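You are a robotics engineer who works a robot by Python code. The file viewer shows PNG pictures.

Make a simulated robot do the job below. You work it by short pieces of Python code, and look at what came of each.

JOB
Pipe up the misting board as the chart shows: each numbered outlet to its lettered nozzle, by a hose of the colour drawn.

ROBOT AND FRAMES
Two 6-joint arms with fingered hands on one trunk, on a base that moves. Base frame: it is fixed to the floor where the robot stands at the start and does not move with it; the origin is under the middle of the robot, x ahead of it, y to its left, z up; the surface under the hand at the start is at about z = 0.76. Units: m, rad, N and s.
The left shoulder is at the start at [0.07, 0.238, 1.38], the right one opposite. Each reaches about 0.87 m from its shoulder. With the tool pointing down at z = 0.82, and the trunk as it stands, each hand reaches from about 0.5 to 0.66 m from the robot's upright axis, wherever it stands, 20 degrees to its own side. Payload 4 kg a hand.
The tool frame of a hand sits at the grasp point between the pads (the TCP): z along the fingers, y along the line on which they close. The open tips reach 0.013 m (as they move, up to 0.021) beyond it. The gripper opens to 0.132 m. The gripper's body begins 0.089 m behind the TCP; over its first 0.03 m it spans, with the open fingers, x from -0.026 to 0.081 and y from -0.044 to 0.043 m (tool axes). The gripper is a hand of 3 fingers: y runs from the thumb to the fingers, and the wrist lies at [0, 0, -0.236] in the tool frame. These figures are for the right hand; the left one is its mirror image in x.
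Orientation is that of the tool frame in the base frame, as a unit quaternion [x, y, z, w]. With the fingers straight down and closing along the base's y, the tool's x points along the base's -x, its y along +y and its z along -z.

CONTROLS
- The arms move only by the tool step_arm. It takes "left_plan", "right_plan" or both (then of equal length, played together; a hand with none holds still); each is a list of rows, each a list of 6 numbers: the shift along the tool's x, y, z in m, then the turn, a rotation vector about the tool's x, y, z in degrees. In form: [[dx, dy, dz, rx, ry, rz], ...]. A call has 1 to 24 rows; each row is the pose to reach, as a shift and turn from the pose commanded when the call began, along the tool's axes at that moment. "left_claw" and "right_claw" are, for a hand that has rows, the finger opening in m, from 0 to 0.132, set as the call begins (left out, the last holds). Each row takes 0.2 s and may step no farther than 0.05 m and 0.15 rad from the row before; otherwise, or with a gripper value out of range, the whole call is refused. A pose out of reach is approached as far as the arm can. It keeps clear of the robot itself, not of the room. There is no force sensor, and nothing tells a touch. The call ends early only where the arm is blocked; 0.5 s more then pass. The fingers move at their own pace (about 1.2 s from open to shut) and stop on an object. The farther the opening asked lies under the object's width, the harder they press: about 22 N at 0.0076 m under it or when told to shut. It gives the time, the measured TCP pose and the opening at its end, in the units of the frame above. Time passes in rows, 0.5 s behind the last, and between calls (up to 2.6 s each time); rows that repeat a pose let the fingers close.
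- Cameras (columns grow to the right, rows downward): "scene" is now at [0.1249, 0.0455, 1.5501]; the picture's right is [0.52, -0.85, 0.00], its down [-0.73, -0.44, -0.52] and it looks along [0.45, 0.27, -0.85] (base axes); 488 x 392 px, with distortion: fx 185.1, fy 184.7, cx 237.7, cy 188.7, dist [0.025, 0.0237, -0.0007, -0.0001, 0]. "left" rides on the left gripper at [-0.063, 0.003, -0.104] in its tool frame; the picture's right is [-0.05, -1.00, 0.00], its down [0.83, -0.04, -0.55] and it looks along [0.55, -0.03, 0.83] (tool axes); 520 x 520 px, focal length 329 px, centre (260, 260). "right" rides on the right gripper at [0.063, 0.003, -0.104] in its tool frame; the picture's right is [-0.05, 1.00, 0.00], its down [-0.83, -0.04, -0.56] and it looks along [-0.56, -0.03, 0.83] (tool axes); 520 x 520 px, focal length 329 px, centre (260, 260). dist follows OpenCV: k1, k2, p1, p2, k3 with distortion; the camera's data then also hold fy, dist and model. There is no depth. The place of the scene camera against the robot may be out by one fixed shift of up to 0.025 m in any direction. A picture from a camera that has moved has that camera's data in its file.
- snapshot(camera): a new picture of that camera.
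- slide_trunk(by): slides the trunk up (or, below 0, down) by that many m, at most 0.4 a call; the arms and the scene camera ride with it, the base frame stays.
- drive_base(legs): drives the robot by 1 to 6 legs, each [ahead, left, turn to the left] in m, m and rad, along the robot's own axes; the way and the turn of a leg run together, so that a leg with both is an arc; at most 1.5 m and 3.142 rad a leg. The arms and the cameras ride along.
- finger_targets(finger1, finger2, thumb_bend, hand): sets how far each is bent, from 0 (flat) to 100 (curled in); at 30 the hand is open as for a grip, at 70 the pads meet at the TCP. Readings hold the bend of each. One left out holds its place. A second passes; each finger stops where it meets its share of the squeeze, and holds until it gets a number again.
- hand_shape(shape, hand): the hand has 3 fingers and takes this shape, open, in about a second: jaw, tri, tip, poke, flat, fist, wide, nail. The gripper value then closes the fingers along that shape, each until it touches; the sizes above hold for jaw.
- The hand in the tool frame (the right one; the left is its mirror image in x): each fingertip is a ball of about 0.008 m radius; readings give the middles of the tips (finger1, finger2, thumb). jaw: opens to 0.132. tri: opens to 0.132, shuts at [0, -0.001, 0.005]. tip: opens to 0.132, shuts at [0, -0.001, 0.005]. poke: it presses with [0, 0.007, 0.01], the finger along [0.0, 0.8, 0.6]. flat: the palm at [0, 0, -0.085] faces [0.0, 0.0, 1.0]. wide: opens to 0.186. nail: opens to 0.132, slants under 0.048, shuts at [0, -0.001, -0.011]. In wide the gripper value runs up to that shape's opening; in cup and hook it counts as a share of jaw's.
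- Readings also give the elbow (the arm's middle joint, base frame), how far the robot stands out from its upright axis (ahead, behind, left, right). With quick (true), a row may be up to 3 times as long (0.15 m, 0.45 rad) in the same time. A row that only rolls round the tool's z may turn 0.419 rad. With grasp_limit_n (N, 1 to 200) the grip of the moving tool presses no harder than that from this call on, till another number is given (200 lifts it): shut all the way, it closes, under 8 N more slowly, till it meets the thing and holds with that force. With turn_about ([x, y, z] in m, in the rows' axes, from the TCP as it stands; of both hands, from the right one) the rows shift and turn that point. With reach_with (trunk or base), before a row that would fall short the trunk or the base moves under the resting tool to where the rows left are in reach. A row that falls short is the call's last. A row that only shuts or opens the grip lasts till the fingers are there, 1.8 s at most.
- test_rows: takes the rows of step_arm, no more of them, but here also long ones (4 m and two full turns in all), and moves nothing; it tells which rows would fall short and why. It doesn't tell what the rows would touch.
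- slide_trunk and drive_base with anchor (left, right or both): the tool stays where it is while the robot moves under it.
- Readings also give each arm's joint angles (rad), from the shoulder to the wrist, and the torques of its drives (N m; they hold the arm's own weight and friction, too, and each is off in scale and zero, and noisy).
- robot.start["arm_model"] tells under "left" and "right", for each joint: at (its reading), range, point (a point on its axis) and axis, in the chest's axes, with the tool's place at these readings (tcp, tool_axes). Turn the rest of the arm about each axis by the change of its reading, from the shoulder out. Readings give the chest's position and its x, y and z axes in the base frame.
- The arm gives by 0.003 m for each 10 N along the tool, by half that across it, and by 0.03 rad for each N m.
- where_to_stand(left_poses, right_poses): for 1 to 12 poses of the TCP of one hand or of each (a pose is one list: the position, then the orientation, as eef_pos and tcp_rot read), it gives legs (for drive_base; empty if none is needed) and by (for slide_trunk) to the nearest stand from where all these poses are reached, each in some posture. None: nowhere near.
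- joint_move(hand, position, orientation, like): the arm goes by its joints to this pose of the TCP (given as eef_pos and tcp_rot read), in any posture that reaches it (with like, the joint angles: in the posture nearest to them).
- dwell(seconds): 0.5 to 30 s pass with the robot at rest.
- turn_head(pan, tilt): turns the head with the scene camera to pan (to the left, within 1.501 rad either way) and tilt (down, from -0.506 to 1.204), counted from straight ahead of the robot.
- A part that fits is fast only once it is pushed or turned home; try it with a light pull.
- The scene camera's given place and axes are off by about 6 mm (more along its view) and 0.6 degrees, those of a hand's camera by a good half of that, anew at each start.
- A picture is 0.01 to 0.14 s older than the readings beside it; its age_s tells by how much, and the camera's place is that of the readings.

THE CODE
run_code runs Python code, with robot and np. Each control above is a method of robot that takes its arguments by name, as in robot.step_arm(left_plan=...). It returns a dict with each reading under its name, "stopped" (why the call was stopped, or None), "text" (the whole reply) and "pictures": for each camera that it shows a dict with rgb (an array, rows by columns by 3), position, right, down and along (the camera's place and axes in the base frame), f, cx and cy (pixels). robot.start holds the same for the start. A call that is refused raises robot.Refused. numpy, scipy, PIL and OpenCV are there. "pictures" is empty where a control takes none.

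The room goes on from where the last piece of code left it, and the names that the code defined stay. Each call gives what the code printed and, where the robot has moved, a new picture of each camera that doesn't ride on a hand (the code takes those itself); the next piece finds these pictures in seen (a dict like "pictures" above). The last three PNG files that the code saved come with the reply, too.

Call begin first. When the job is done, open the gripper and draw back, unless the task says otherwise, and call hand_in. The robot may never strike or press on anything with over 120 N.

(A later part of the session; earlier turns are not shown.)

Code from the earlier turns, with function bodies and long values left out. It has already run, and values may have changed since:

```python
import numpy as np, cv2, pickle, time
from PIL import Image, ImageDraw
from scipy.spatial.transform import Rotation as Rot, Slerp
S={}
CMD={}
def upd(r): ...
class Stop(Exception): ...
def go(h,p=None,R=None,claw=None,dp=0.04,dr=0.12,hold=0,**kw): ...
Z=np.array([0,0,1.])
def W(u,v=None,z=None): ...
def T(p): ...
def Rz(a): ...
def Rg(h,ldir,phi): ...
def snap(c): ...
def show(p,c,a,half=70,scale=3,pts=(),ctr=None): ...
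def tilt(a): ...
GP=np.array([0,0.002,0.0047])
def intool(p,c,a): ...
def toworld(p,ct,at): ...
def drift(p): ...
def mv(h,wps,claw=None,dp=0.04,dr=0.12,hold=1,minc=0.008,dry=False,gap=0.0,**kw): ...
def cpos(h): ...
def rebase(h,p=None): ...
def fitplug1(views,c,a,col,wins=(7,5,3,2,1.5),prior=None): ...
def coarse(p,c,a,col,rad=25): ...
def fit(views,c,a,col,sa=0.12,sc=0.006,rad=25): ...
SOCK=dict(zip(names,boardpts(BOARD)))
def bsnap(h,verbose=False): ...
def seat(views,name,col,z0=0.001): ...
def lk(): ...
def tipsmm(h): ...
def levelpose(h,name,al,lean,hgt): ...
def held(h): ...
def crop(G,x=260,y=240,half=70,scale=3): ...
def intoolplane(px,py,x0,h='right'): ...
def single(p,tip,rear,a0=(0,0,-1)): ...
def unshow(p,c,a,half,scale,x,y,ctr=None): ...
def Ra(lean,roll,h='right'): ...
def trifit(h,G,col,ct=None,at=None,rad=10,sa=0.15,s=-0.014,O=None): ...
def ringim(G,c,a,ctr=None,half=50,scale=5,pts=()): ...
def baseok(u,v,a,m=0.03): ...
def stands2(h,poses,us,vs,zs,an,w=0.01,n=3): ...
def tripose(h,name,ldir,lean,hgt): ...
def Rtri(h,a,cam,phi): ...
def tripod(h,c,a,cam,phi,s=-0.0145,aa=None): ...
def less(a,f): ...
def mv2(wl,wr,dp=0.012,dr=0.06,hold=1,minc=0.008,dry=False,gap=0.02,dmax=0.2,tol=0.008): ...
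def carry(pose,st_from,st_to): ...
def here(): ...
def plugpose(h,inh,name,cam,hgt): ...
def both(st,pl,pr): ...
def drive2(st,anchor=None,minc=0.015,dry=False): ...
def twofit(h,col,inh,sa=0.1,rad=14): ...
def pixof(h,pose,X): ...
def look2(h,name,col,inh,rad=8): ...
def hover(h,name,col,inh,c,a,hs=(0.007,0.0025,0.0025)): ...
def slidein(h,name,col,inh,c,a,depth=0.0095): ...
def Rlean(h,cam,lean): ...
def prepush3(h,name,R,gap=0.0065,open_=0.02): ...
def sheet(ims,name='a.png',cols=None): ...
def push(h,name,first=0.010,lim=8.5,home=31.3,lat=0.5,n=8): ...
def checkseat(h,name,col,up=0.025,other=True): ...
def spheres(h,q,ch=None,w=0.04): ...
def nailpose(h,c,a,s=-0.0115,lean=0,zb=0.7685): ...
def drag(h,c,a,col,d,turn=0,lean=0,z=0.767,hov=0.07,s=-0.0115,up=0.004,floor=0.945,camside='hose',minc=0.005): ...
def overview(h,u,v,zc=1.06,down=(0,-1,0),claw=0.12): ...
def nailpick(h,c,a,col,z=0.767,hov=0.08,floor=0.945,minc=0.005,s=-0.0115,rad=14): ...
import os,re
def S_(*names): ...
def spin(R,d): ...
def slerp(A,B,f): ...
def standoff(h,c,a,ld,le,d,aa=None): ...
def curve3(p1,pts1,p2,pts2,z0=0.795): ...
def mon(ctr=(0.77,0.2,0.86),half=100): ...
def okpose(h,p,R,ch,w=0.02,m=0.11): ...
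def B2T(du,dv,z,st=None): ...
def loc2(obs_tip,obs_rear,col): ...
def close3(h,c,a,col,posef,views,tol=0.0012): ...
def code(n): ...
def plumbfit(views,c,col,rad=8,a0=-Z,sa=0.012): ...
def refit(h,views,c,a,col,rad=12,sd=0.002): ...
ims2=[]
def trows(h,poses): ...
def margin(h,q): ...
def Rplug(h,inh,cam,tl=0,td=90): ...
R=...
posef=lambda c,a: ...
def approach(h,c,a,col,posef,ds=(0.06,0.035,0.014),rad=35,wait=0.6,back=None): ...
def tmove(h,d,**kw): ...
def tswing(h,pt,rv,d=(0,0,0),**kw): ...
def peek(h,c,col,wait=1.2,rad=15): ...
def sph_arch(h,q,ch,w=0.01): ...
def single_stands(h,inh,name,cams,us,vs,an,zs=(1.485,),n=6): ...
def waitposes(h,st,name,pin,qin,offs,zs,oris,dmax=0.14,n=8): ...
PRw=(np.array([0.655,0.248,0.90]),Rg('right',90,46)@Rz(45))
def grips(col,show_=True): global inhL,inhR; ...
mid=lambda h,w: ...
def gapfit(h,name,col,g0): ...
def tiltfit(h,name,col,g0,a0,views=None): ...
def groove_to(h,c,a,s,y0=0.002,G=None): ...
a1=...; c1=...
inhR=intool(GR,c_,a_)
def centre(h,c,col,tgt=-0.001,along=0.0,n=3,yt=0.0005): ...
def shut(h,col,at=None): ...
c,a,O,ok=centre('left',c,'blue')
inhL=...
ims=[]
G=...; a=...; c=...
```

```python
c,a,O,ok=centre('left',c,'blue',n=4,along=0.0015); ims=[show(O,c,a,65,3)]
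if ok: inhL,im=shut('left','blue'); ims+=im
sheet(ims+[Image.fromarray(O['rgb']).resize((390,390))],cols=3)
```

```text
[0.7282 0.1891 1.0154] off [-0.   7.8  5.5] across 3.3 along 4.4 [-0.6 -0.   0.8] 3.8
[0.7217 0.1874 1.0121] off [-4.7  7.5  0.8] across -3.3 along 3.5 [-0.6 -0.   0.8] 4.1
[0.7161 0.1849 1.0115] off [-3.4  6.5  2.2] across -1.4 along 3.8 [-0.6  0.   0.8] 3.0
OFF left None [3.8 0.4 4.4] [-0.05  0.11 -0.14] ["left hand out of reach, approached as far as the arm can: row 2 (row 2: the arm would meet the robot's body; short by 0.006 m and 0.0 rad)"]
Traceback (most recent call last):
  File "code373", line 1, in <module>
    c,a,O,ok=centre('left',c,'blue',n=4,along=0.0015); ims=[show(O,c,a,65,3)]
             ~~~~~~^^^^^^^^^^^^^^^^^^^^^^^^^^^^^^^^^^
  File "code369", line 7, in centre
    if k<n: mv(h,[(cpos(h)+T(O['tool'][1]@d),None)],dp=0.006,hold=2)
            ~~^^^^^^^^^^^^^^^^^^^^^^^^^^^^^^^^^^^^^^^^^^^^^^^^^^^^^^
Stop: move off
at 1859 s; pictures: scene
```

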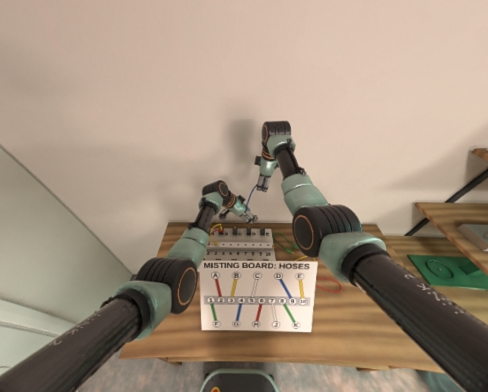

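```python
GL=snap('left'); GR=snap('right'); sheet([Image.fromarray(GL['rgb']).resize((780,780)),Image.fromarray(GR['rgb']).resize((780,780))]); print(tipsmm('left'),S['left_joint angles'])
```

```text
[[-11.5, 24.4, 5.3], [11.6, 23.4, 5.0], [-0.3, -24.8, 3.9]] [0.682, -0.279, 0.0, 0.836, 0.347, -1.194, -2.658]
at 1862 s; pictures: a.png
```

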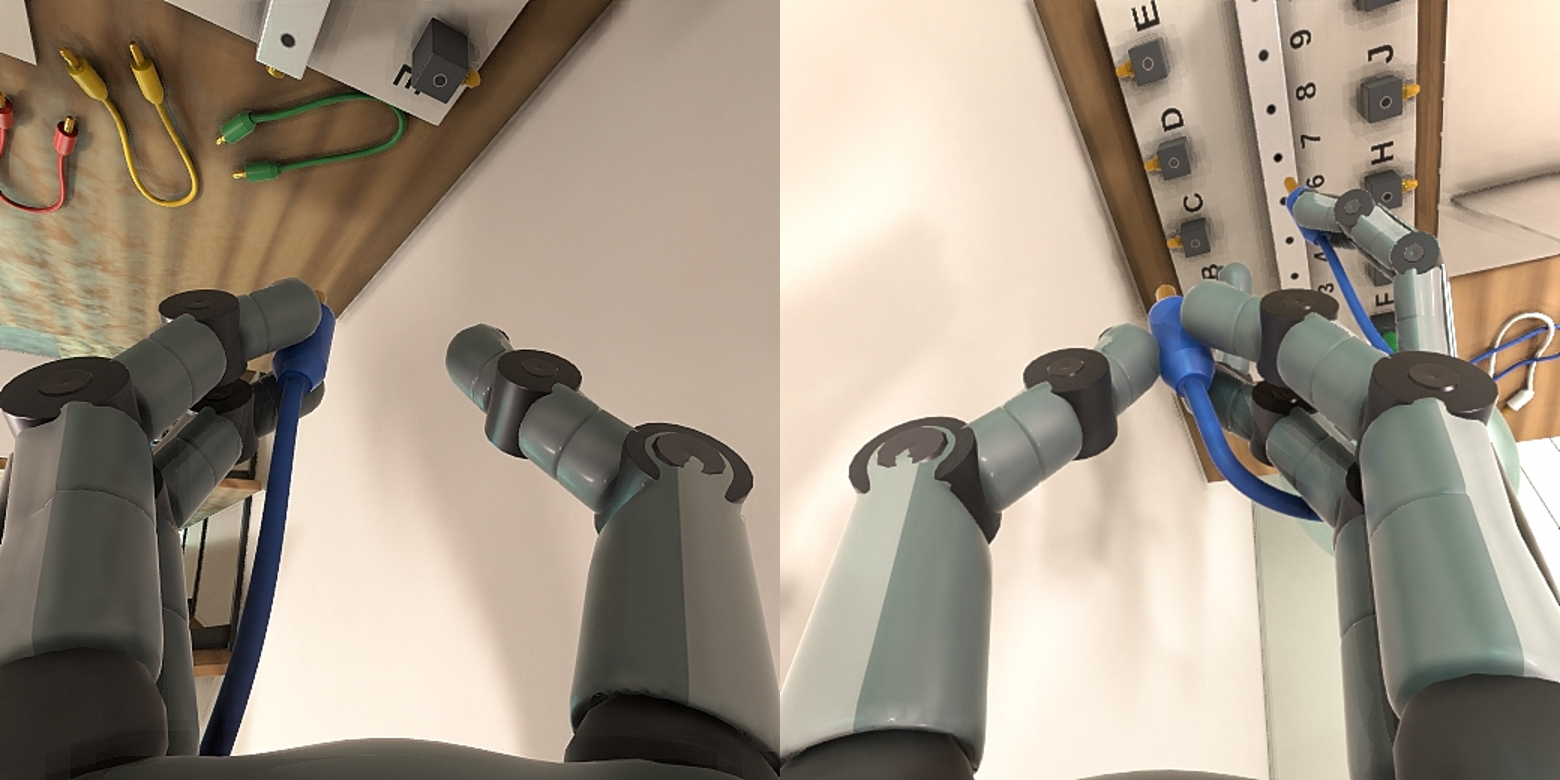

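```python
rebase('left'); mv('left',[(cpos('left')+[0.012,0.012,0.004],None)],dp=0.006,hold=0)
ims=[]
for f1,f2 in ((52,62),(40,62)):
    upd(robot.finger_targets(finger1=f1,finger2=f2,hand='left')); print(tipsmm('left')); ims.append(Image.fromarray(snap('left')['rgb']))
upd(robot.finger_targets(finger1=45,finger2=45,hand='left')); upd(robot.dwell(seconds=1.0)); ims.append(Image.fromarray(snap('left')['rgb'])); sheet(ims)
```

```text
[[-12.5, 39.2, 5.1], [11.1, 20.0, 5.8], [-0.3, -24.8, 3.9]]
[[-12.0, 57.1, 4.9], [11.1, 20.0, 5.8], [-0.3, -24.8, 3.9]]
at 1871 s; pictures: scene, a.png
```

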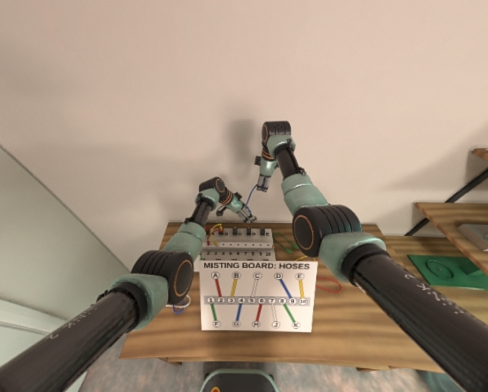

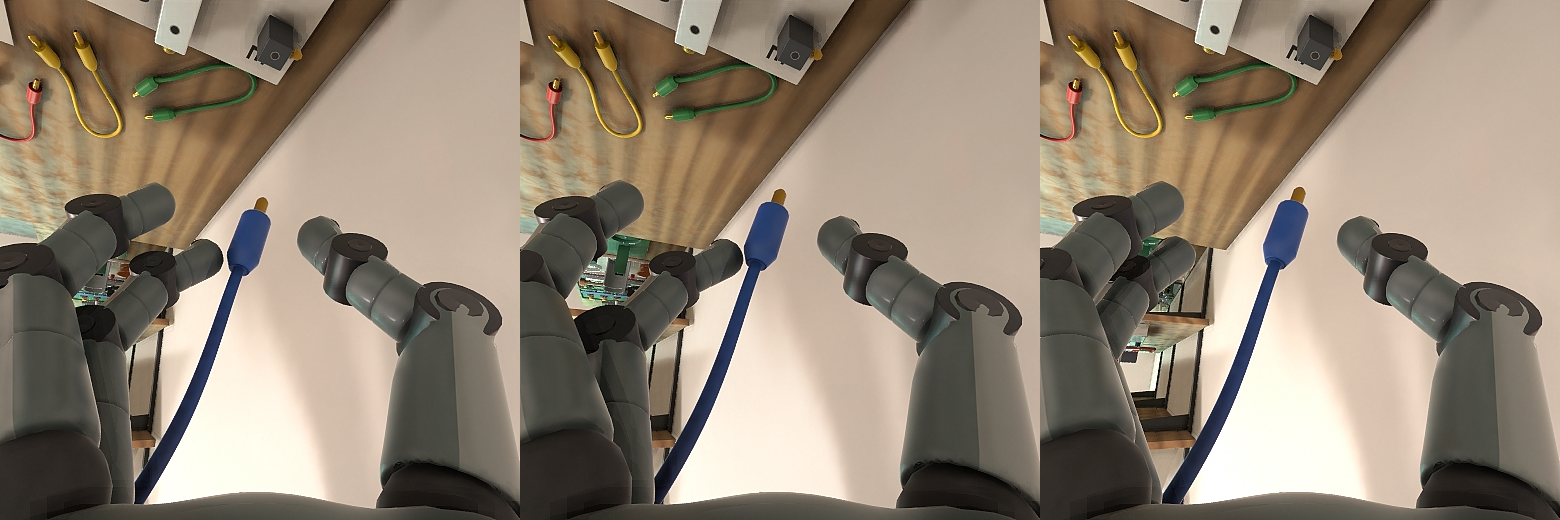

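```python
go('left',claw=0.034,hold=2,grasp_limit_n=20); upd(robot.dwell(seconds=1.0)); GL=snap('left'); GR=snap('right')
c0,a0=single(GL,(259,187),(232,269),(0.2,-0.1,-1)); c,a,info=fit([GL],c0,a0,'blue',rad=12,sa=0.3); print(c,a,info['score'])
c,a,info=fit([GL,GR],c,a,'blue',rad=6,sa=0.3); print(c,a,tilt(a),info['score'],intool(GL,c-0.014*a,a))
sheet([show(GL,c,a,65,4),show(GR,c,a,43,6),Image.fromarray(GR['rgb'])])
```

```text
[0.7387 0.1908 1.0168] [ 0.2956 -0.097  -0.9504] 82.0
[0.7384 0.1911 1.017 ] [ 0.2971 -0.1035 -0.9492] (np.float64(18.3), np.float64(-19.0)) 99.3 (array([0.0034, 0.0039, 0.0105]), array([-0.3993, -0.2319,  0.887 ]))
at 1874 s; pictures: scene, a.png
```

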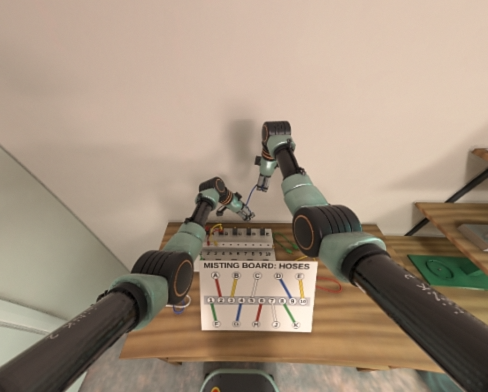

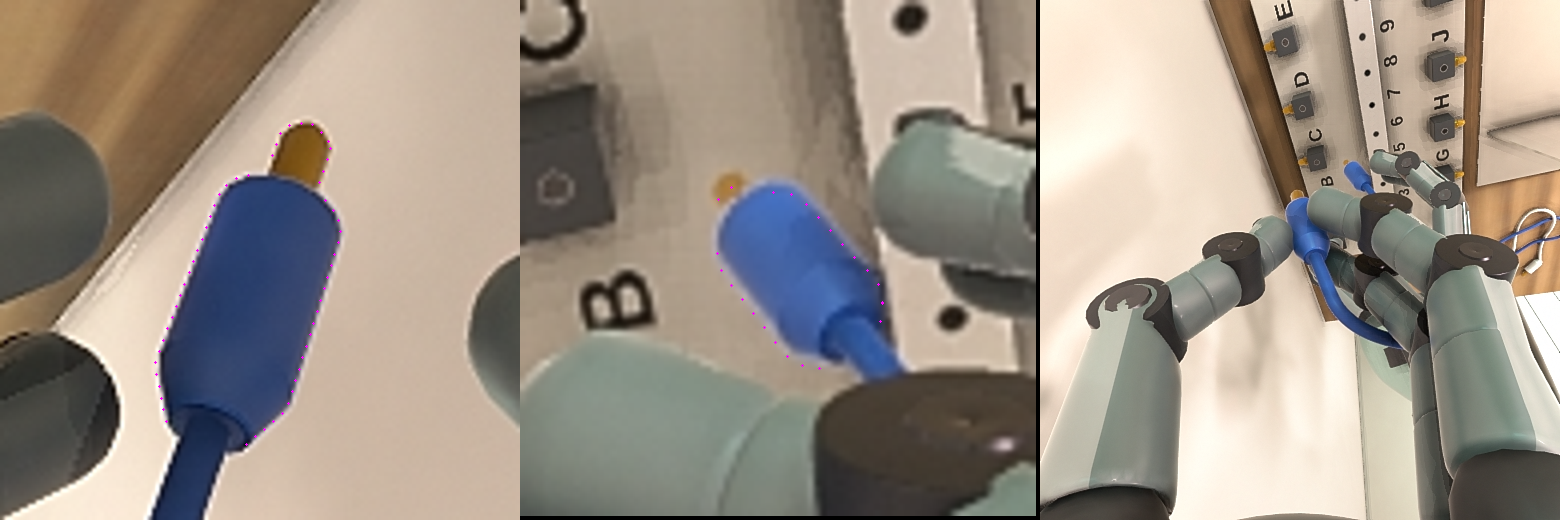

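```python
def peek(h,c,col,wait=1.0,rad=15,a=None):
    upd(robot.dwell(seconds=wait)); O=snap(h)
    if a is None: c,a,info=plumbfit([O],c,col,rad=rad)
    else:
        c,_=coarse(O,c,a,col,rad); c0=c.copy(); a0=a.copy(); c,a,info=fitplug1([O],c,a,col,(5,4,3,2,2),lambda cc,aa:np.r_[[*((aa-a0)/0.05)]*3,(cc-c0)/0.01])
    ct,at=intool(O,c-0.014*a,a); e=ct-GP; n=np.array([at[2],0,-at[0]]); n/=np.linalg.norm(n)
    print(c.round(4),'off',(e*1000).round(1),'across %.1f along %.1f'%(e@n*1000,e@at*1000),at.round(2),info['score'])
    if info['score']<30: sheet([Image.fromarray(O['rgb']),show(O,c,a,65,4)]); raise Stop('bad fit')
    return c,a,O,e
def centre(h,c,col,tgt=-0.001,along=0.0,n=3,yt=0.0005,a=None):
    """servo the open hand onto a hanging plug; tgt<0: toward the camera-side finger; a=None: plumb"""
    sg=1 if h=='left' else -1; pl=a is None
    for k in range(n+1):
        c,a,O,e=peek(h,c,col,wait=0.9,a=None if pl else a); at=intool(O,c,a)[1]; nn=np.array([at[2],0,-at[0]]); nn/=np.linalg.norm(nn); ny=np.cross(at,nn)
        d=nn*(e@nn-sg*tgt)+at*(e@at-along)+ny*(e@ny-yt)
        if abs(d@nn)<0.0009 and abs(d@ny)<0.0015 and abs(d@at)<0.002: return c,a,O,True
        if k<n: mv(h,[(cpos(h)+T(O['tool'][1]@d)*(0.85 if np.linalg.norm(d)<0.004 else 1),None)],dp=0.006,hold=2)
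    return c,a,O,False
R=CMD['left'][1]@Rot.from_rotvec([np.radians(5),0,0]).as_matrix(); print(R.T@W(a)); print(mv('left',[(None,R)],dry=True)); mv('left',[(None,R)],dr=0.04,hold=1)
c,a,O,ok=centre('left',c,'blue',n=4,along=0.001,a=a); ims=[show(O,c,a,65,3)]
if ok: inhL,im=shut('left','blue'); ims+=im
sheet(ims+[Image.fromarray(O['rgb']).resize((390,390))],cols=3)
```

```text
[-0.3999 -0.1515  0.9039]
left err 0.0000 margin 0.06 clear 0.102 wall armgap 0.078 q [ 0.65 -0.28  0.    0.89  0.3  -1.14 -2.64]
False
left err 0.0000 margin 0.06 clear 0.099 wall armgap 0.077 q [ 0.65 -0.28  0.    0.89  0.3  -1.14 -2.64]
Traceback (most recent call last):
  File "code377", line 19, in <module>
    R=CMD['left'][1]@Rot.from_rotvec([np.radians(5),0,0]).as_matrix(); print(R.T@W(a)); print(mv('left',[(None,R)],dry=True)); mv('left',[(None,R)],dr=0.04,hold=1)
                                                                                                                               ~~^^^^^^^^^^^^^^^^^^^^^^^^^^^^^^^^^^
Stop: plan refused
at 1874 s; pictures: none, as the robot has not moved
```

```python
d=np.array([0.003,0.03,0]); wl=[(cpos('left')+d,R)]; wr=[(cpos('right')+d,None)]
print(mv2(wl,wr,dry=True)); mv2(wl,wr,dp=0.006,dr=0.04,hold=1); c=c+d
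c,a,O,ok=centre('left',c,'blue',n=4,along=0.001,a=a); ims=[show(O,c,a,65,3)]
if ok: inhL,im=shut('left','blue'); ims+=im
sheet(ims+[Image.fromarray(O['rgb']).resize((390,390))],cols=3)
```

```text
left err 0.0000 margin 0.12 clear 0.098 wall q [ 0.64 -0.22  0.    0.93  0.35 -1.18 -2.67]
right err 0.0000 margin 0.12 clear 0.068 wall q [ 1.15 -0.28  0.    0.57 -0.07 -1.62 -2.67]
gap 0.075 max dist 0.145 rows 3
True
[0.7428 0.2176 1.017 ] off [6.5 2.1 7.6] across 9.0 along 4.0 [-0.4  -0.14  0.91] 78.7
[0.7454 0.2177 1.0189] off [ 0.4 -1.7 -0.2] across 0.2 along -0.1 [-0.4  -0.15  0.91] 85.7
[0.7483 0.2163 1.0203] off [ 2.7 -1.6  0.4] across 2.6 along -0.5 [-0.39 -0.15  0.91] 83.7
[0.7539 0.2109 1.0265] off [ 6.8 -2.8  1.1] across 6.8 along -1.0 [-0.36 -0.16  0.92] 80.1
[0.764  0.1993 1.0346] off [14.6 -4.3  2.3] across 14.5 along -1.9 [-0.32 -0.17  0.93] 77.2
at 1884 s; pictures: scene, a.png
```

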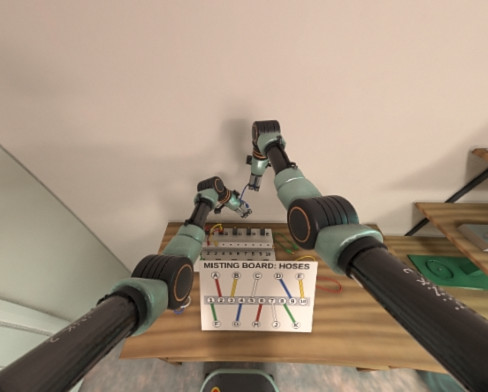

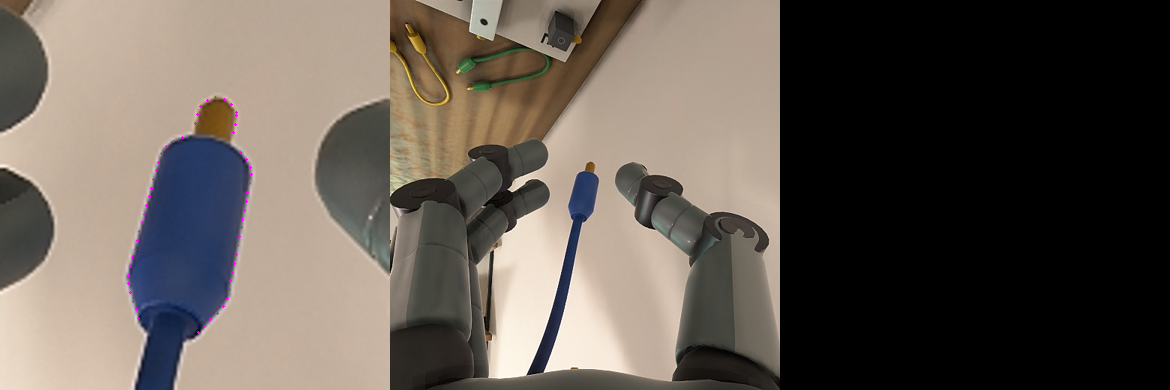

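```python
def centre(h,c,col,tgt=-0.001,along=0.0,n=3,yt=0.0005,a=None):
    """servo the open hand onto a hanging plug; tgt<0: toward the camera-side finger; a=None: plumb.
    small moves away from the camera side are made as a swing about the palm, which does not push the hose"""
    sg=1 if h=='left' else -1; pl=a is None
    for k in range(n+1):
        c,a,O,e=peek(h,c,col,wait=0.9,a=None if pl else a); at=intool(O,c,a)[1]; nn=np.array([at[2],0,-at[0]]); nn/=np.linalg.norm(nn); ny=np.cross(at,nn)
        dn=e@nn-sg*tgt; d=at*(e@at-along)+ny*(e@ny-yt)
        if abs(dn)<0.001 and abs(d@ny)<0.0016 and abs(d@at)<0.002: return c,a,O,True
        if k==n: break
        if k>0 and 0<sg*dn<0.006: tswing(h,GP-0.085*at,[0,np.degrees(0.75*dn/0.085),0],d*0.85)
        elif k>0 and sg*dn>=0.006: break
        else: mv(h,[(cpos(h)+T(O['tool'][1]@(d+nn*dn))*(0.85 if k else 1),None)],dp=0.006,hold=2)
    return c,a,O,False
c=np.array([0.7435,0.2185,1.017]); a=np.array([0.297,-0.1035,-0.949]); R=CMD['left'][1]@Rot.from_rotvec([0,np.radians(3),0]).as_matrix()
g=c-0.014*a-T(R@GP)-drift(O); mv('left',[(g-T(R@np.array([0.005,0,0.004])),R)],dp=0.006,dr=0.04,hold=2)
c,a,O,ok=centre('left',c,'blue',n=4,along=0.001,a=a); ims=[show(O,c,a,65,3)]
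if ok: inhL,im=shut('left','blue'); ims+=im
sheet(ims+[Image.fromarray(O['rgb']).resize((390,390))],cols=3)
```

```text
[0.7444 0.2201 1.0212] off [ 6.9 -0.3  0.2] across 6.2 along -2.9 [-0.45 -0.15  0.88] 84.9
[0.7423 0.2199 1.0206] off [-2.3  0.9 -0.1] across -2.1 along 0.8 [-0.46 -0.14  0.88] 87.2
[0.7421 0.2201 1.0205] off [-2.5  1.1 -0.2] across -2.3 along 0.8 [-0.46 -0.14  0.88] 86.9
[0.7423 0.2219 1.0204] off [-1.  -0.2  0.5] across -0.7 along 0.9 [-0.46 -0.14  0.88] 87.1
0.02 [[-12.2, 18.7, 5.6], [12.3, 17.8, 6.3], [0.6, -19.0, 3.5]] 0.0182
0.011 [[-11.9, 13.2, 5.4], [11.6, 10.1, 4.9], [0.3, -11.5, 3.9]] 0.0085
0.0055 [[-11.9, 12.0, 3.9], [11.9, 9.1, 3.7], [-0.3, -10.7, 3.1]] 0.0085
{'n': [43], 'med': 0.21, 'score': 38.5, 's': -0.0154, 'ct': array([-4.8,  0.4, 19. ]), 'at': array([-0.312, -0.136,  0.94 ])}
at 1896 s; pictures: scene, a.png
```

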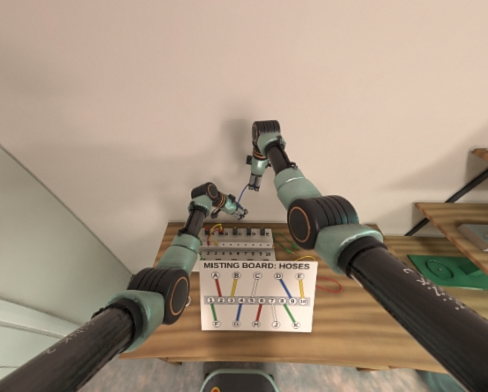

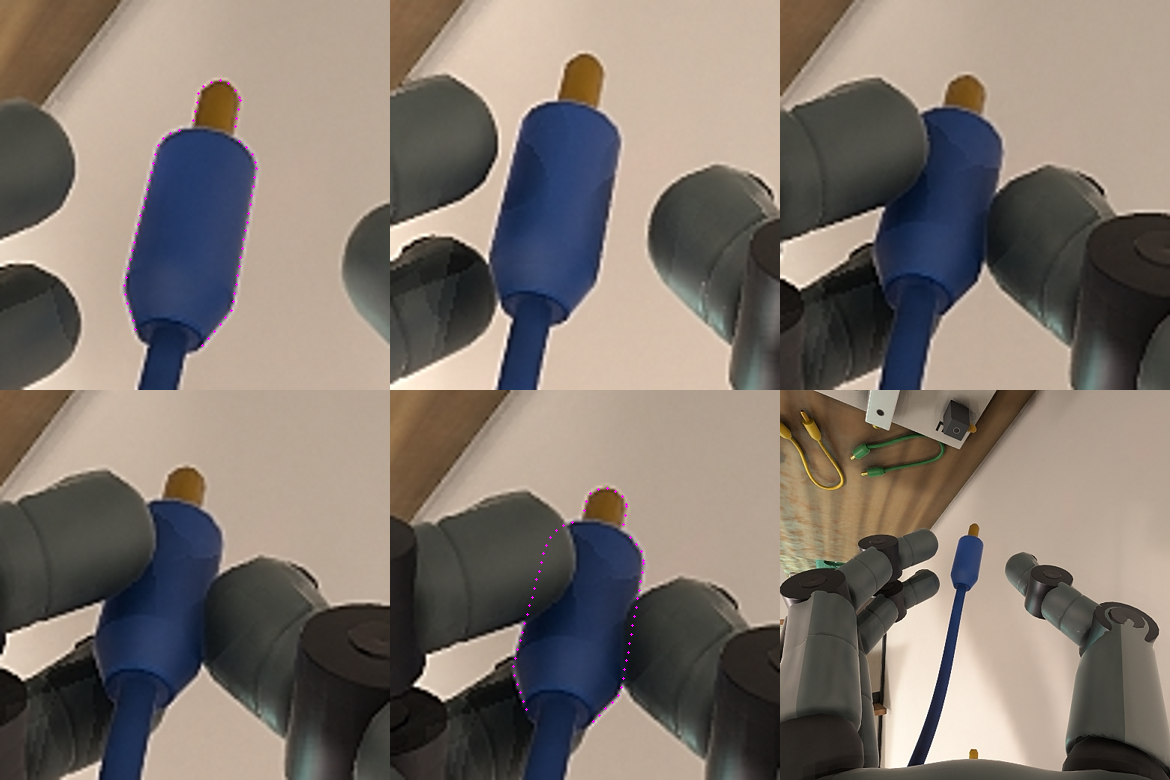

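```python
GR=snap('right'); c_,a_,info=trifit('right',GR,'blue',*inhR); print(info); inhR=intool(GR,c_,a_)
def pushpose(h,name,cam,lean,hgt=0.0415):
    R=Rlean(h,cam,lean); return SOCK[name]+[0,0,hgt]-T(R@np.array([0,0.004,0.0045])),R
for st in ((0.10,0.222,1.485,0),(0.11,0.222,1.485,0),(0.11,0.215,1.47,0)):
    for prw in (PRw,(PRw[0]+[0.005,-0.005,0],PRw[1])):
        both(st,plugpose('left',inhL,'G',125,0.02),prw)
    for le in (0,-5,-9): print(le,end=' '); both(st,pushpose('left','G',125,le),PRw)
```

```text
{'n': [37], 'med': 0.38, 'score': 28.4, 's': -0.0162, 'ct': array([ 3.1,  1.7, 20.5]), 'at': array([ 0.194, -0.157,  0.968])}
(0.1, 0.222, 1.485, 0) True L ([0.36, -0.07, 0.0, 0.93, 0.29, -1.22, -2.6], 0.2, 0.045, 'chart') R None gap None d 0.108
(0.1, 0.222, 1.485, 0) True L ([0.36, -0.07, 0.0, 0.93, 0.29, -1.22, -2.6], 0.2, 0.045, 'chart') R None gap None d 0.114
0 (0.1, 0.222, 1.485, 0) True L ([0.47, -0.21, 0.0, 0.74, -0.19, -1.23, -2.37], 0.09, 0.053, 'chart') R None gap None d 0.11
-5 (0.1, 0.222, 1.485, 0) True L ([0.4, -0.19, 0.0, 0.86, -0.11, -1.21, -2.43], 0.09, 0.046, 'chart') R None gap None d 0.11
-9 (0.1, 0.222, 1.485, 0) True L ([0.35, -0.16, 0.0, 0.93, -0.03, -1.19, -2.47], 0.1, 0.041, 'chart') R None gap None d 0.111
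(0.11, 0.222, 1.485, 0) True L ([0.32, -0.07, 0.0, 0.99, 0.28, -1.24, -2.59], 0.19, 0.043, 'chart') R None gap None d 0.108
(0.11, 0.222, 1.485, 0) True L ([0.32, -0.07, 0.0, 0.99, 0.28, -1.24, -2.59], 0.19, 0.043, 'chart') R None gap None d 0.114
0 (0.11, 0.222, 1.485, 0) True L ([0.42, -0.21, 0.0, 0.82, -0.2, -1.26, -2.38], 0.07, 0.051, 'chart') R None gap None d 0.11
-5 (0.11, 0.222, 1.485, 0) True L ([0.36, -0.19, 0.0, 0.93, -0.12, -1.24, -2.43], 0.08, 0.044, 'chart') R None gap None d 0.11
-9 (0.11, 0.222, 1.485, 0) True L ([0.31, -0.17, 0.0, 0.99, -0.04, -1.21, -2.47], 0.09, 0.04, 'chart') R None gap None d 0.111
(0.11, 0.215, 1.47, 0) True L ([0.3, -0.06, 0.0, 1.07, 0.29, -1.3, -2.58], 0.19, 0.039, 'chart') R ([0.66, -0.16, 0.0, 0.4, 0.76, -1.12, -2.62], 0.18, 0.06, 'chart') gap 0.061 d 0.108
(0.11, 0.215, 1.47, 0) True L ([0.3, -0.06, 0.0, 1.07, 0.29, -1.3, -2.58], 0.19, 0.039, 'chart') R ([0.73, -0.15, 0.0, 0.28, 0.8, -1.08, -2.67], 0.13, 0.068, 'chart') gap 0.067 d 0.114
0 (0.11, 0.215, 1.47, 0) True L ([0.39, -0.21, 0.0, 0.92, -0.2, -1.33, -2.4], 0.06, 0.046, 'chart') R ([0.66, -0.16, 0.0, 0.4, 0.76, -1.12, -2.62], 0.18, 0.06, 'chart') gap 0.047 d 0.11
-5 (0.11, 0.215, 1.47, 0) True L ([0.33, -0.18, 0.0, 1.02, -0.11, -1.3, -2.45], 0.08, 0.04, 'chart') R ([0.66, -0.16, 0.0, 0.4, 0.76, -1.12, -2.62], 0.18, 0.06, 'chart') gap 0.055 d 0.11
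-9 (0.11, 0.215, 1.47, 0) True L ([0.29, -0.16, 0.0, 1.07, -0.03, -1.27, -2.48], 0.09, 0.035, 'chart') R ([0.66, -0.16, 0.0, 0.4, 0.76, -1.12, -2.62], 0.18, 0.06, 'chart') gap 0.058 d 0.111
at 1896 s; pictures: none, as the robot has not moved
```

```python
for st in ((0.135,0.205,1.485,0),(0.125,0.195,1.47,0),(0.15,0.20,1.485,0)):
    for prw in ((np.array([0.655,0.245,0.895]),Rg('right',88,54)@Rz(45)),(np.array([0.655,0.24,0.895]),Rg('right',90,58)@Rz(45))):
        both(st,plugpose('left',inhL,'G',122,0.02),prw); print('   ',pixof('right',prw,SOCK['G']+[0,0,0.012]))
    for le in (-6,-10): print(le,end=' '); both(st,pushpose('left','G',118,le),prw)
```

```text
(0.135, 0.205, 1.485, 0) True L ([0.24, -0.04, 0.0, 1.1, 0.31, -1.3, -2.65], 0.21, 0.041, 'chart') R None gap None d 0.109
    (array([293.,  91.]), 0.227)
(0.135, 0.205, 1.485, 0) True L ([0.24, -0.04, 0.0, 1.1, 0.31, -1.3, -2.65], 0.21, 0.041, 'chart') R None gap None d 0.113
    (array([283.,  88.]), 0.231)
-6 (0.135, 0.205, 1.485, 0) True L ([0.25, -0.16, 0.0, 1.09, -0.07, -1.29, -2.6], 0.1, 0.041, 'chart') R None gap None d 0.115
-10 (0.135, 0.205, 1.485, 0) True L ([0.22, -0.13, 0.0, 1.13, 0.02, -1.26, -2.63], 0.12, 0.036, 'chart') R None gap None d 0.115
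(0.125, 0.195, 1.47, 0) True L ([0.25, -0.02, 0.0, 1.13, 0.33, -1.34, -2.65], 0.23, 0.038, 'chart') R ([0.69, -0.15, 0.0, 0.24, 0.99, -1.06, -2.8], 0.09, 0.045, 'chart') gap 0.063 d 0.109
    (array([293.,  91.]), 0.227)
(0.125, 0.195, 1.47, 0) True L ([0.25, -0.02, 0.0, 1.13, 0.33, -1.34, -2.65], 0.23, 0.038, 'chart') R None gap None d 0.113
    (array([283.,  88.]), 0.231)
-6 (0.125, 0.195, 1.47, 0) True L ([0.26, -0.14, 0.0, 1.12, -0.05, -1.33, -2.61], 0.11, 0.037, 'chart') R None gap None d 0.115
-10 (0.125, 0.195, 1.47, 0) True L ([0.23, -0.12, 0.0, 1.16, 0.04, -1.31, -2.64], 0.14, 0.033, 'chart') R None gap None d 0.115
(0.15, 0.2, 1.485, 0) True L ([0.18, -0.03, 0.0, 1.18, 0.32, -1.32, -2.65], 0.22, 0.04, 'chart') R ([0.51, -0.15, 0.0, 0.5, 0.93, -1.12, -2.73], 0.15, 0.035, 'chart') gap 0.063 d 0.109
    (array([293.,  91.]), 0.227)
(0.15, 0.2, 1.485, 0) True L ([0.18, -0.03, 0.0, 1.18, 0.32, -1.32, -2.65], 0.22, 0.04, 'chart') R None gap None d 0.113
    (array([283.,  88.]), 0.231)
-6 (0.15, 0.2, 1.485, 0) True L ([0.19, -0.16, 0.0, 1.16, -0.07, -1.31, -2.61], 0.1, 0.039, 'chart') R None gap None d 0.115
-10 (0.15, 0.2, 1.485, 0) True L ([0.16, -0.13, 0.0, 1.2, 0.03, -1.28, -2.64], 0.13, 0.035, 'chart') R None gap None d 0.115
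at 1896 s; pictures: none, as the robot has not moved
```

```python
ST=(0.145,0.197,1.475,0); PRw=(np.array([0.652,0.245,0.895]),Rg('right',88,52)@Rz(45)); CAM_=122
def tryoffs(mk,offs,**kw):
    for off in offs:
        wl,wr=mk(np.array(off,float))
        if mv2(wl,wr,dry=True,**kw): return wl,wr
    raise Stop('none passes')
PLg=plugpose('left',inhL,'G',CAM_,0.0)
def mk(off):
    l,r=(PLg[0]+off,PLg[1]),(PRw[0]+off,PRw[1]); ml,mr=mid('left',l),mid('right',r); mr=(mr[0]+0.12*(ml[0]-mr[0]),mr[1]); return [ml,l],[mr,r]
wl,wr=tryoffs(mk,[(0.03,-0.01,0.175),(0.03,0.0,0.175),(0.02,-0.02,0.175),(0.035,0.01,0.185)],dmax=0.16)
mv2(wl,wr,dp=0.008,dr=0.04,hold=1); ims=grips('blue')
drive2(ST)
PLg=plugpose('left',inhL,'G',CAM_,0.02)
wl,wr=tryoffs(lambda up:([(PLg[0]+up,PLg[1]),PLg],[(PRw[0]+up+[0.005,-0.01,0.02],PRw[1]),PRw]),[(0.012,0.0,0.10),(0.015,0.01,0.10)],dmax=0.16)
mv2(wl,wr,dp=0.012,dr=0.04,hold=3)
c,a,inhL2,ims2,O,G=look2('left','G','blue',inhL); c1,a1,info=trifit('left',G,'blue',*inhL); print('own',((c1+0.0138*a1-SOCK['G'])*1000).round(1),tilt(a1),info)
sheet(ims2+[Image.fromarray(O['rgb']),Image.fromarray(G['rgb'])],cols=4)
```

```text
left err 0.0000 margin 0.12 clear 0.077 chart q [ 0.51 -0.13  0.    1.19  0.23 -1.63 -2.5 ]
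right err 0.0000 margin 0.13 clear 0.072 wall q [ 0.68 -0.1   0.    0.86  0.83 -1.48 -2.32]
gap 0.059 max dist 0.136 rows 18
left 33.0 [-4.9  0.1 19.6] [-0.306 -0.139  0.942] -0.0159 [ 11.9   9.9 -11.2]
right 30.7 [ 2.8  1.7 20.2] [ 0.181 -0.151  0.972] -0.0159 [10.5 11.3 -9.8]
at [ 0.15   0.198  1.476 -0.458]
left err 0.0000 margin 0.17 clear 0.038 chart q [ 0.17 -0.03  0.    1.23  0.32 -1.36 -2.64]
right err 0.0000 margin 0.06 clear 0.028 chart q [ 0.43 -0.18  0.    0.7   0.82 -1.17 -2.61]
gap 0.062 max dist 0.126 rows 21
left err 0.0000 margin 0.18 clear 0.038 chart q [ 0.17 -0.03  0.    1.23  0.32 -1.36 -2.64]
right err 0.0000 margin 0.04 clear 0.028 chart q [ 0.43 -0.18  0.    0.7   0.82 -1.17 -2.61]
gap 0.062 max dist 0.126 rows 22
Traceback (most recent call last):
  File "code382", line 14, in <module>
    wl,wr=tryoffs(lambda up:([(PLg[0]+up,PLg[1]),PLg],[(PRw[0]+up+[0.005,-0.01,0.02],PRw[1]),PRw]),[(0.012,0.0,0.10),(0.015,0.01,0.10)],dmax=0.16)
          ~~~~~~~^^^^^^^^^^^^^^^^^^^^^^^^^^^^^^^^^^^^^^^^^^^^^^^^^^^^^^^^^^^^^^^^^^^^^^^^^^^^^^^^^^^^^^^^^^^^^^^^^^^^^^^^^^^^^^^^^^^^^^^^^^^^^^^^^
  File "code382", line 6, in tryoffs
    raise Stop('none passes')
Stop: none passes
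at 1909 s; pictures: scene
```

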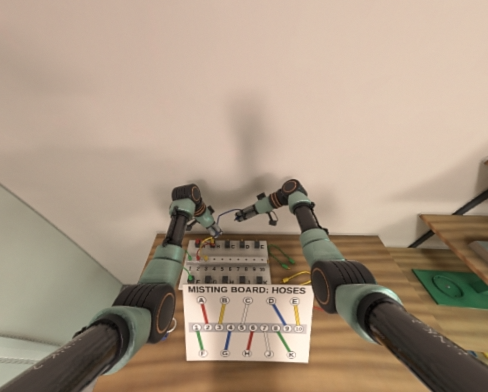

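```python
PRw=(PRw[0]+[0.006,-0.008,0],PRw[1])
wl,wr=tryoffs(lambda up:([(PLg[0]+up,PLg[1]),PLg],[(PRw[0]+up+[0.01,-0.005,0.01],PRw[1]),PRw]),[(0.015,-0.01,0.10),(0.02,-0.02,0.10)],dmax=0.16)
mv2(wl,wr,dp=0.012,dr=0.04,hold=3)
c,a,inhL2,ims2,O,G=look2('left','G','blue',inhL); c1,a1,info=trifit('left',G,'blue',*inhL); print('own',((c1+0.0138*a1-SOCK['G'])*1000).round(1),tilt(a1),info)
sheet(ims2+[Image.fromarray(O['rgb']),Image.fromarray(G['rgb'])],cols=4)
```

```text
left err 0.0000 margin 0.16 clear 0.038 chart q [ 0.17 -0.03  0.    1.23  0.32 -1.36 -2.64]
right err 0.0000 margin 0.11 clear 0.032 chart q [ 0.45 -0.16  0.    0.66  0.84 -1.17 -2.63]
gap 0.071 max dist 0.128 rows 20
tip [-0.1 -2.5 19.5] tilt 1.3 inh [-5.1  0.3 18.4] [-0.29 -0.13  0.95] t-cmd [ 0.4 -2.6 -1.6] 59.8 [ 0.1 -0.1  0.3 -0.1  0.  -0.3] 6 7
own [ 0.2 -2.7 19. ] (np.float64(0.6), np.float64(-157.0)) {'n': [40], 'med': 0.23, 'score': 33.3, 's': -0.0154, 'ct': array([-4.7,  0.2, 19. ]), 'at': array([-0.309, -0.133,  0.942])}
at 1918 s; pictures: scene, a.png
```

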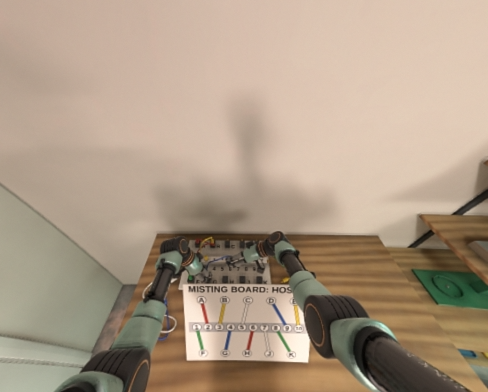

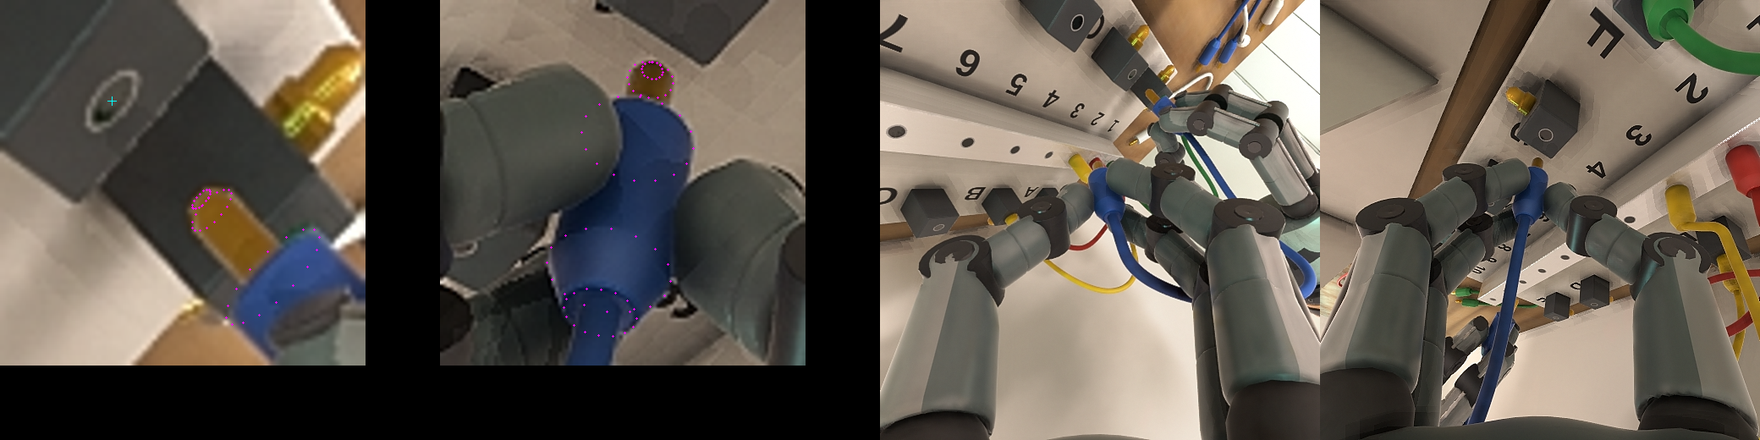

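```python
c,a,inhL,ims=hover('left','G','blue',inhL2,c,a)
def stepin(h,name,col,inh,c,a,steps=(0.0055,0.002,0.002,0.0015),slipmax=0.0025):
    """down in small steps, keeping the tool over the hole; stops when the plug slips in the grip"""
    e=c+0.0138*a-SOCK[name]; G=bsnap(h); t0=T(G['tool'][0])-[e[0],e[1],0]; g=c[2]-SOCK[name][2]; t=T(G['tool'][0]); ims=[]; ax=a
    for dz in steps:
        d=(t0-t)*0.6; d[2]=-dz; mv(h,[(cpos(h)+d,None)],dp=0.002,hold=2,minc=0.003); G=bsnap(h); t=T(G['tool'][0]); cr,ar=toworld(G,*inh); gr=cr[2]-SOCK[name][2]
        c1,ax,im=tiltfit(h,name,col,max(gr,g-dz-0.0005),ax); g=c1[2]-SOCK[name][2]; ims=ims[-2:]+im; print('   rigid gap %.1f tool off'%(gr*1000),((t-t0)*1000).round(1)[:2])
        if g-gr>slipmax: break
    return c1,ax,ims
if np.linalg.norm((c+0.0138*a-SOCK['G'])[:2])<0.0012: c1,a1,im=stepin('left','G','blue',inhL,c,a); ims+=im
sheet(ims,cols=4)
```

```text
tip [-0.1  1.5  7.9] tilt 1.1 inh [-5.2  0.3 18.4] [-0.29 -0.15  0.94] t-cmd [-0.1 -1.5 -0.5] 62.5 [-0.  -0.2  0.1 -0.   0.3 -0.3] 6 7
tip [ 0.3 -0.8  1.9] tilt 2.5 inh [-5.3  0.2 18. ] [-0.27 -0.14  0.95] t-cmd [ 0.3 -2.1 -1.5] 64.9 [ 0.1 -0.6  0.3  0.1  0.4 -0.2] 4 7
gap [-0.   0.4 11.1] axis [ 0.01  -0.027 -1.   ] 52.0 ct [-4.9  0.2 18.2] [-0.28 -0.14  0.95] t-cmd [ 0.1 -1.6 -0.6] tq 5.73 [ 11.2  10.1 -11.4]
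   rigid gap 11.1 tool off [ 0.2 -0.1]
gap [-0.1  0.4  9.7] axis [ 0.018 -0.042 -0.999] 44.7 ct [-4.6  0.5 17.9] [-0.26 -0.14  0.95] t-cmd [ 0.3 -1.3 -0.4] tq 5.45 [ 11.2  10.1 -10.7]
   rigid gap 9.3 tool off [0.3 0.3]
gap [-0.1  0.2  8.9] axis [ 0.01  -0.018 -1.   ] 44.1 ct [-4.7  0.7 17.2] [-0.29 -0.14  0.95] t-cmd [ 0.7 -1.6  0.2] tq 4.68 [ 10.6  10.1 -10.7]
   rigid gap 8.0 tool off [ 0.4 -0. ]
gap [-0.3  0.3  6.9] axis [ 0.041 -0.035 -0.999] 41.6 ct [-4.4  0.3 17.1] [-0.26 -0.16  0.95] t-cmd [ 0.2 -1.5 -0.4] tq 4.64 [ 10.6  10.1 -10.7]
   rigid gap 5.8 tool off [-0.2 -0. ]
at 1931 s; pictures: scene, a.png
```

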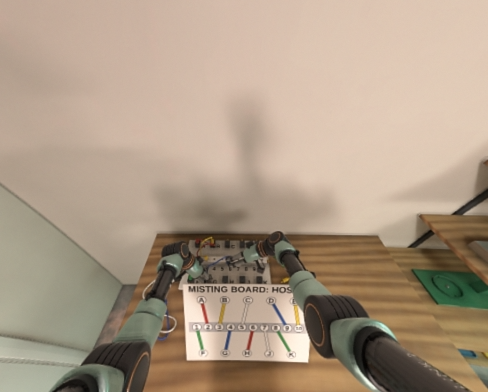

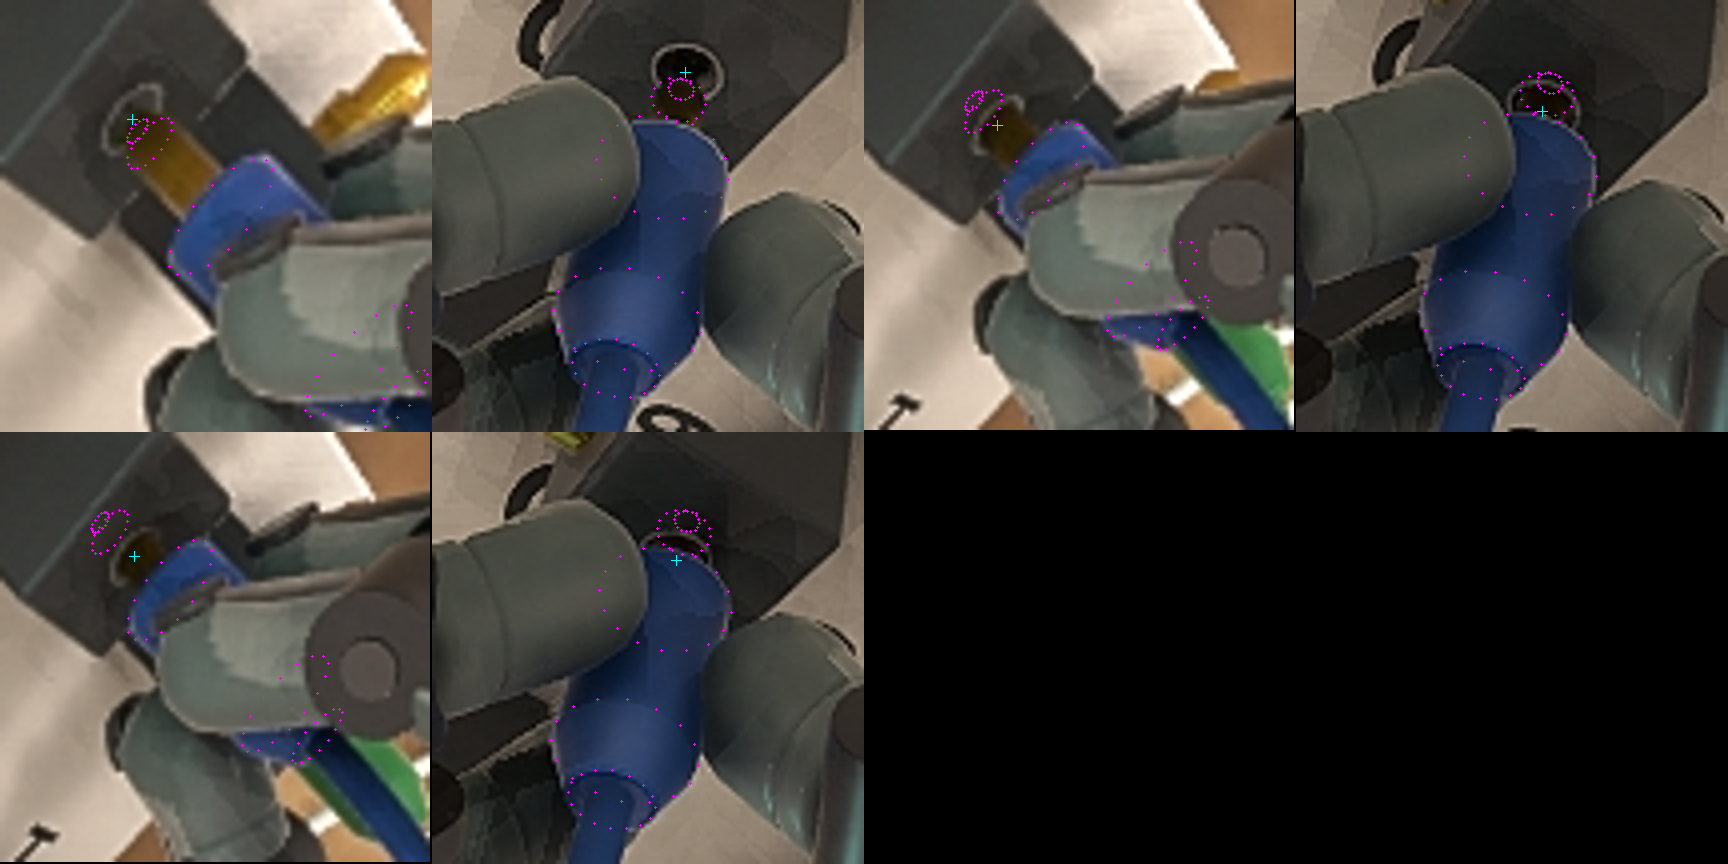

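```python
ims=[]; G=bsnap('left'); t0=T(G['tool'][0]); t=t0; g=c1[2]-SOCK['G'][2]
for dz in (0.002,0.002):
    d=(t0-t)*0.6; d[2]=-dz; mv('left',[(cpos('left')+d,None)],dp=0.002,hold=2,minc=0.003); t=T(bsnap('left')['tool'][0]); gp=g
    c1,a1,im=tiltfit('left','G','blue',g-0.0012,a1); g=c1[2]-SOCK['G'][2]; ims+=im
    if gp-g<0.0006: break
sheet(ims,cols=4)
```

```text
gap [-0.2  0.2  6. ] axis [ 0.031 -0.016 -0.999] 44.8 ct [-4.2  0.4 16.5] [-0.28 -0.16  0.95] t-cmd [ 0.4 -1.6  0. ] tq 4.77 [ 11.2  10.1 -10.7]
gap [-0.1 -0.1  5.2] axis [ 0.003  0.034 -0.999] 41.3 ct [-4.3  0.6 16.2] [-0.33 -0.16  0.93] t-cmd [ 0.7 -2.   1. ] tq 3.62 [ 11.2  10.1 -10.7]
at 1934 s; pictures: scene, a.png
```

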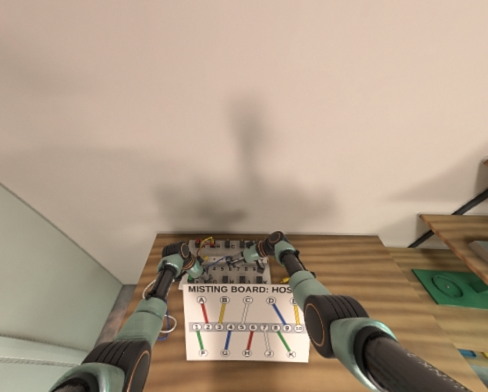

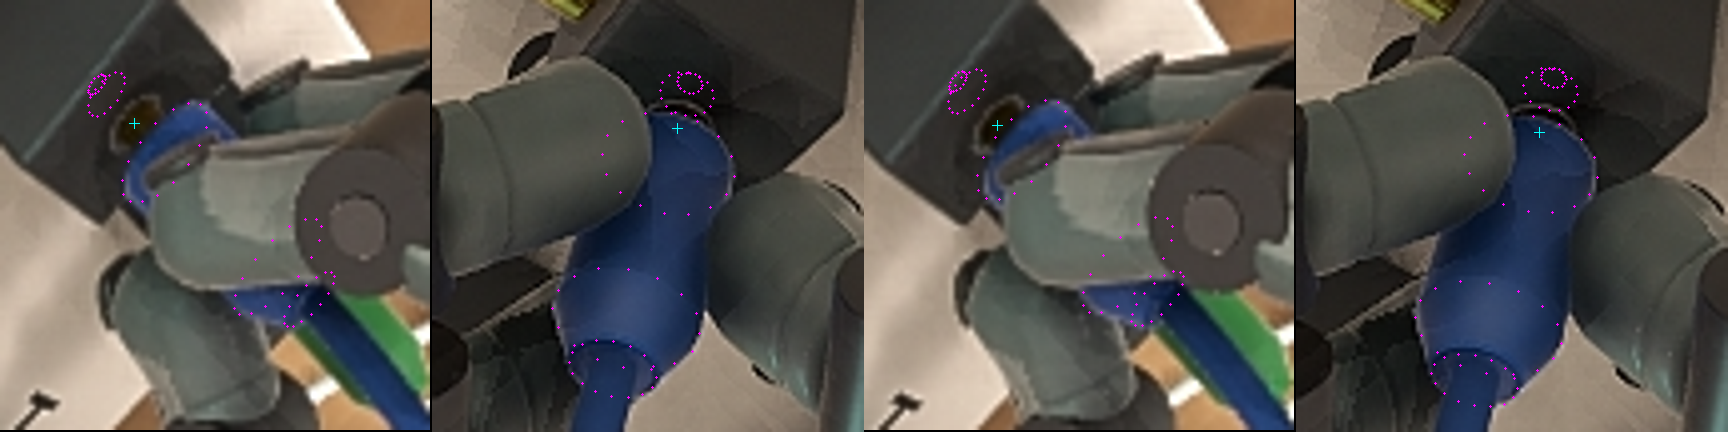

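```python
mv('left',[(cpos('left')+[0,0,0.0018],None)],dp=0.002,hold=1,minc=0.003)
for le in (-8,-10,-12,-14):
    if mv('left',[pushpose('left','G',118,le,0.0405),pushpose('left','G',118,le,0.022)],dry=True,minc=0.003): break
print('lean',le); prepush3('left','G',Rlean('left',118,le),gap=0.0055)
G=bsnap('left'); O=bsnap('right'); ims=[ringim(O,SOCK['G']+[0,0,0.0055],-Z,ctr=SOCK['G']+[0,0,0.02],half=43,scale=5),crop(G,260,225,62,3.5)]
cs,n=seat([O],'G','blue',0.0055); print((cs-SOCK['G'])*1000,n)
if abs(cs[2]-SOCK['G'][2]-0.0055)<0.002 and n[0]>15:
    push('left','G'); im,G,O=checkseat('left','G','blue'); ims+=im
sheet(ims)
```

```text
left err 0.0000 margin 0.11 clear 0.021 chart armgap 0.074 q [ 0.19 -0.14  0.    1.14 -0.01 -1.26 -2.63]
lean -8
tips [[-12.2, 5.4, 4.4], [11.4, 7.5, 4.0], [0.4, -8.1, 3.6]]
[ 0.3232 -0.023   5.5009] [48]
 tool [ 3.7  2.4 38.8] defl [ 0.4 -0.2  3.8] dtq 2.9 [ 5.  5. -7.]
 tool [ 3.2  2.8 34.6] defl [0.1 0.2 2.6] dtq 2.8 [ 5.  9. -8.]
 tool [ 3.   3.  29.6] defl [-0.1  0.5  0.5] dtq 1.7 [  5.  15. -10.]
 tool [ 3.7  3.7 26.5] defl [ 0.4  1.5 -0.6] dtq 1.9 [ 8. 18. -6.]
seat left [-0.3 -0.   5.1] [49]
seat right [-0.  -0.   4.2] [50]
at 1950 s; pictures: scene, a.png
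```

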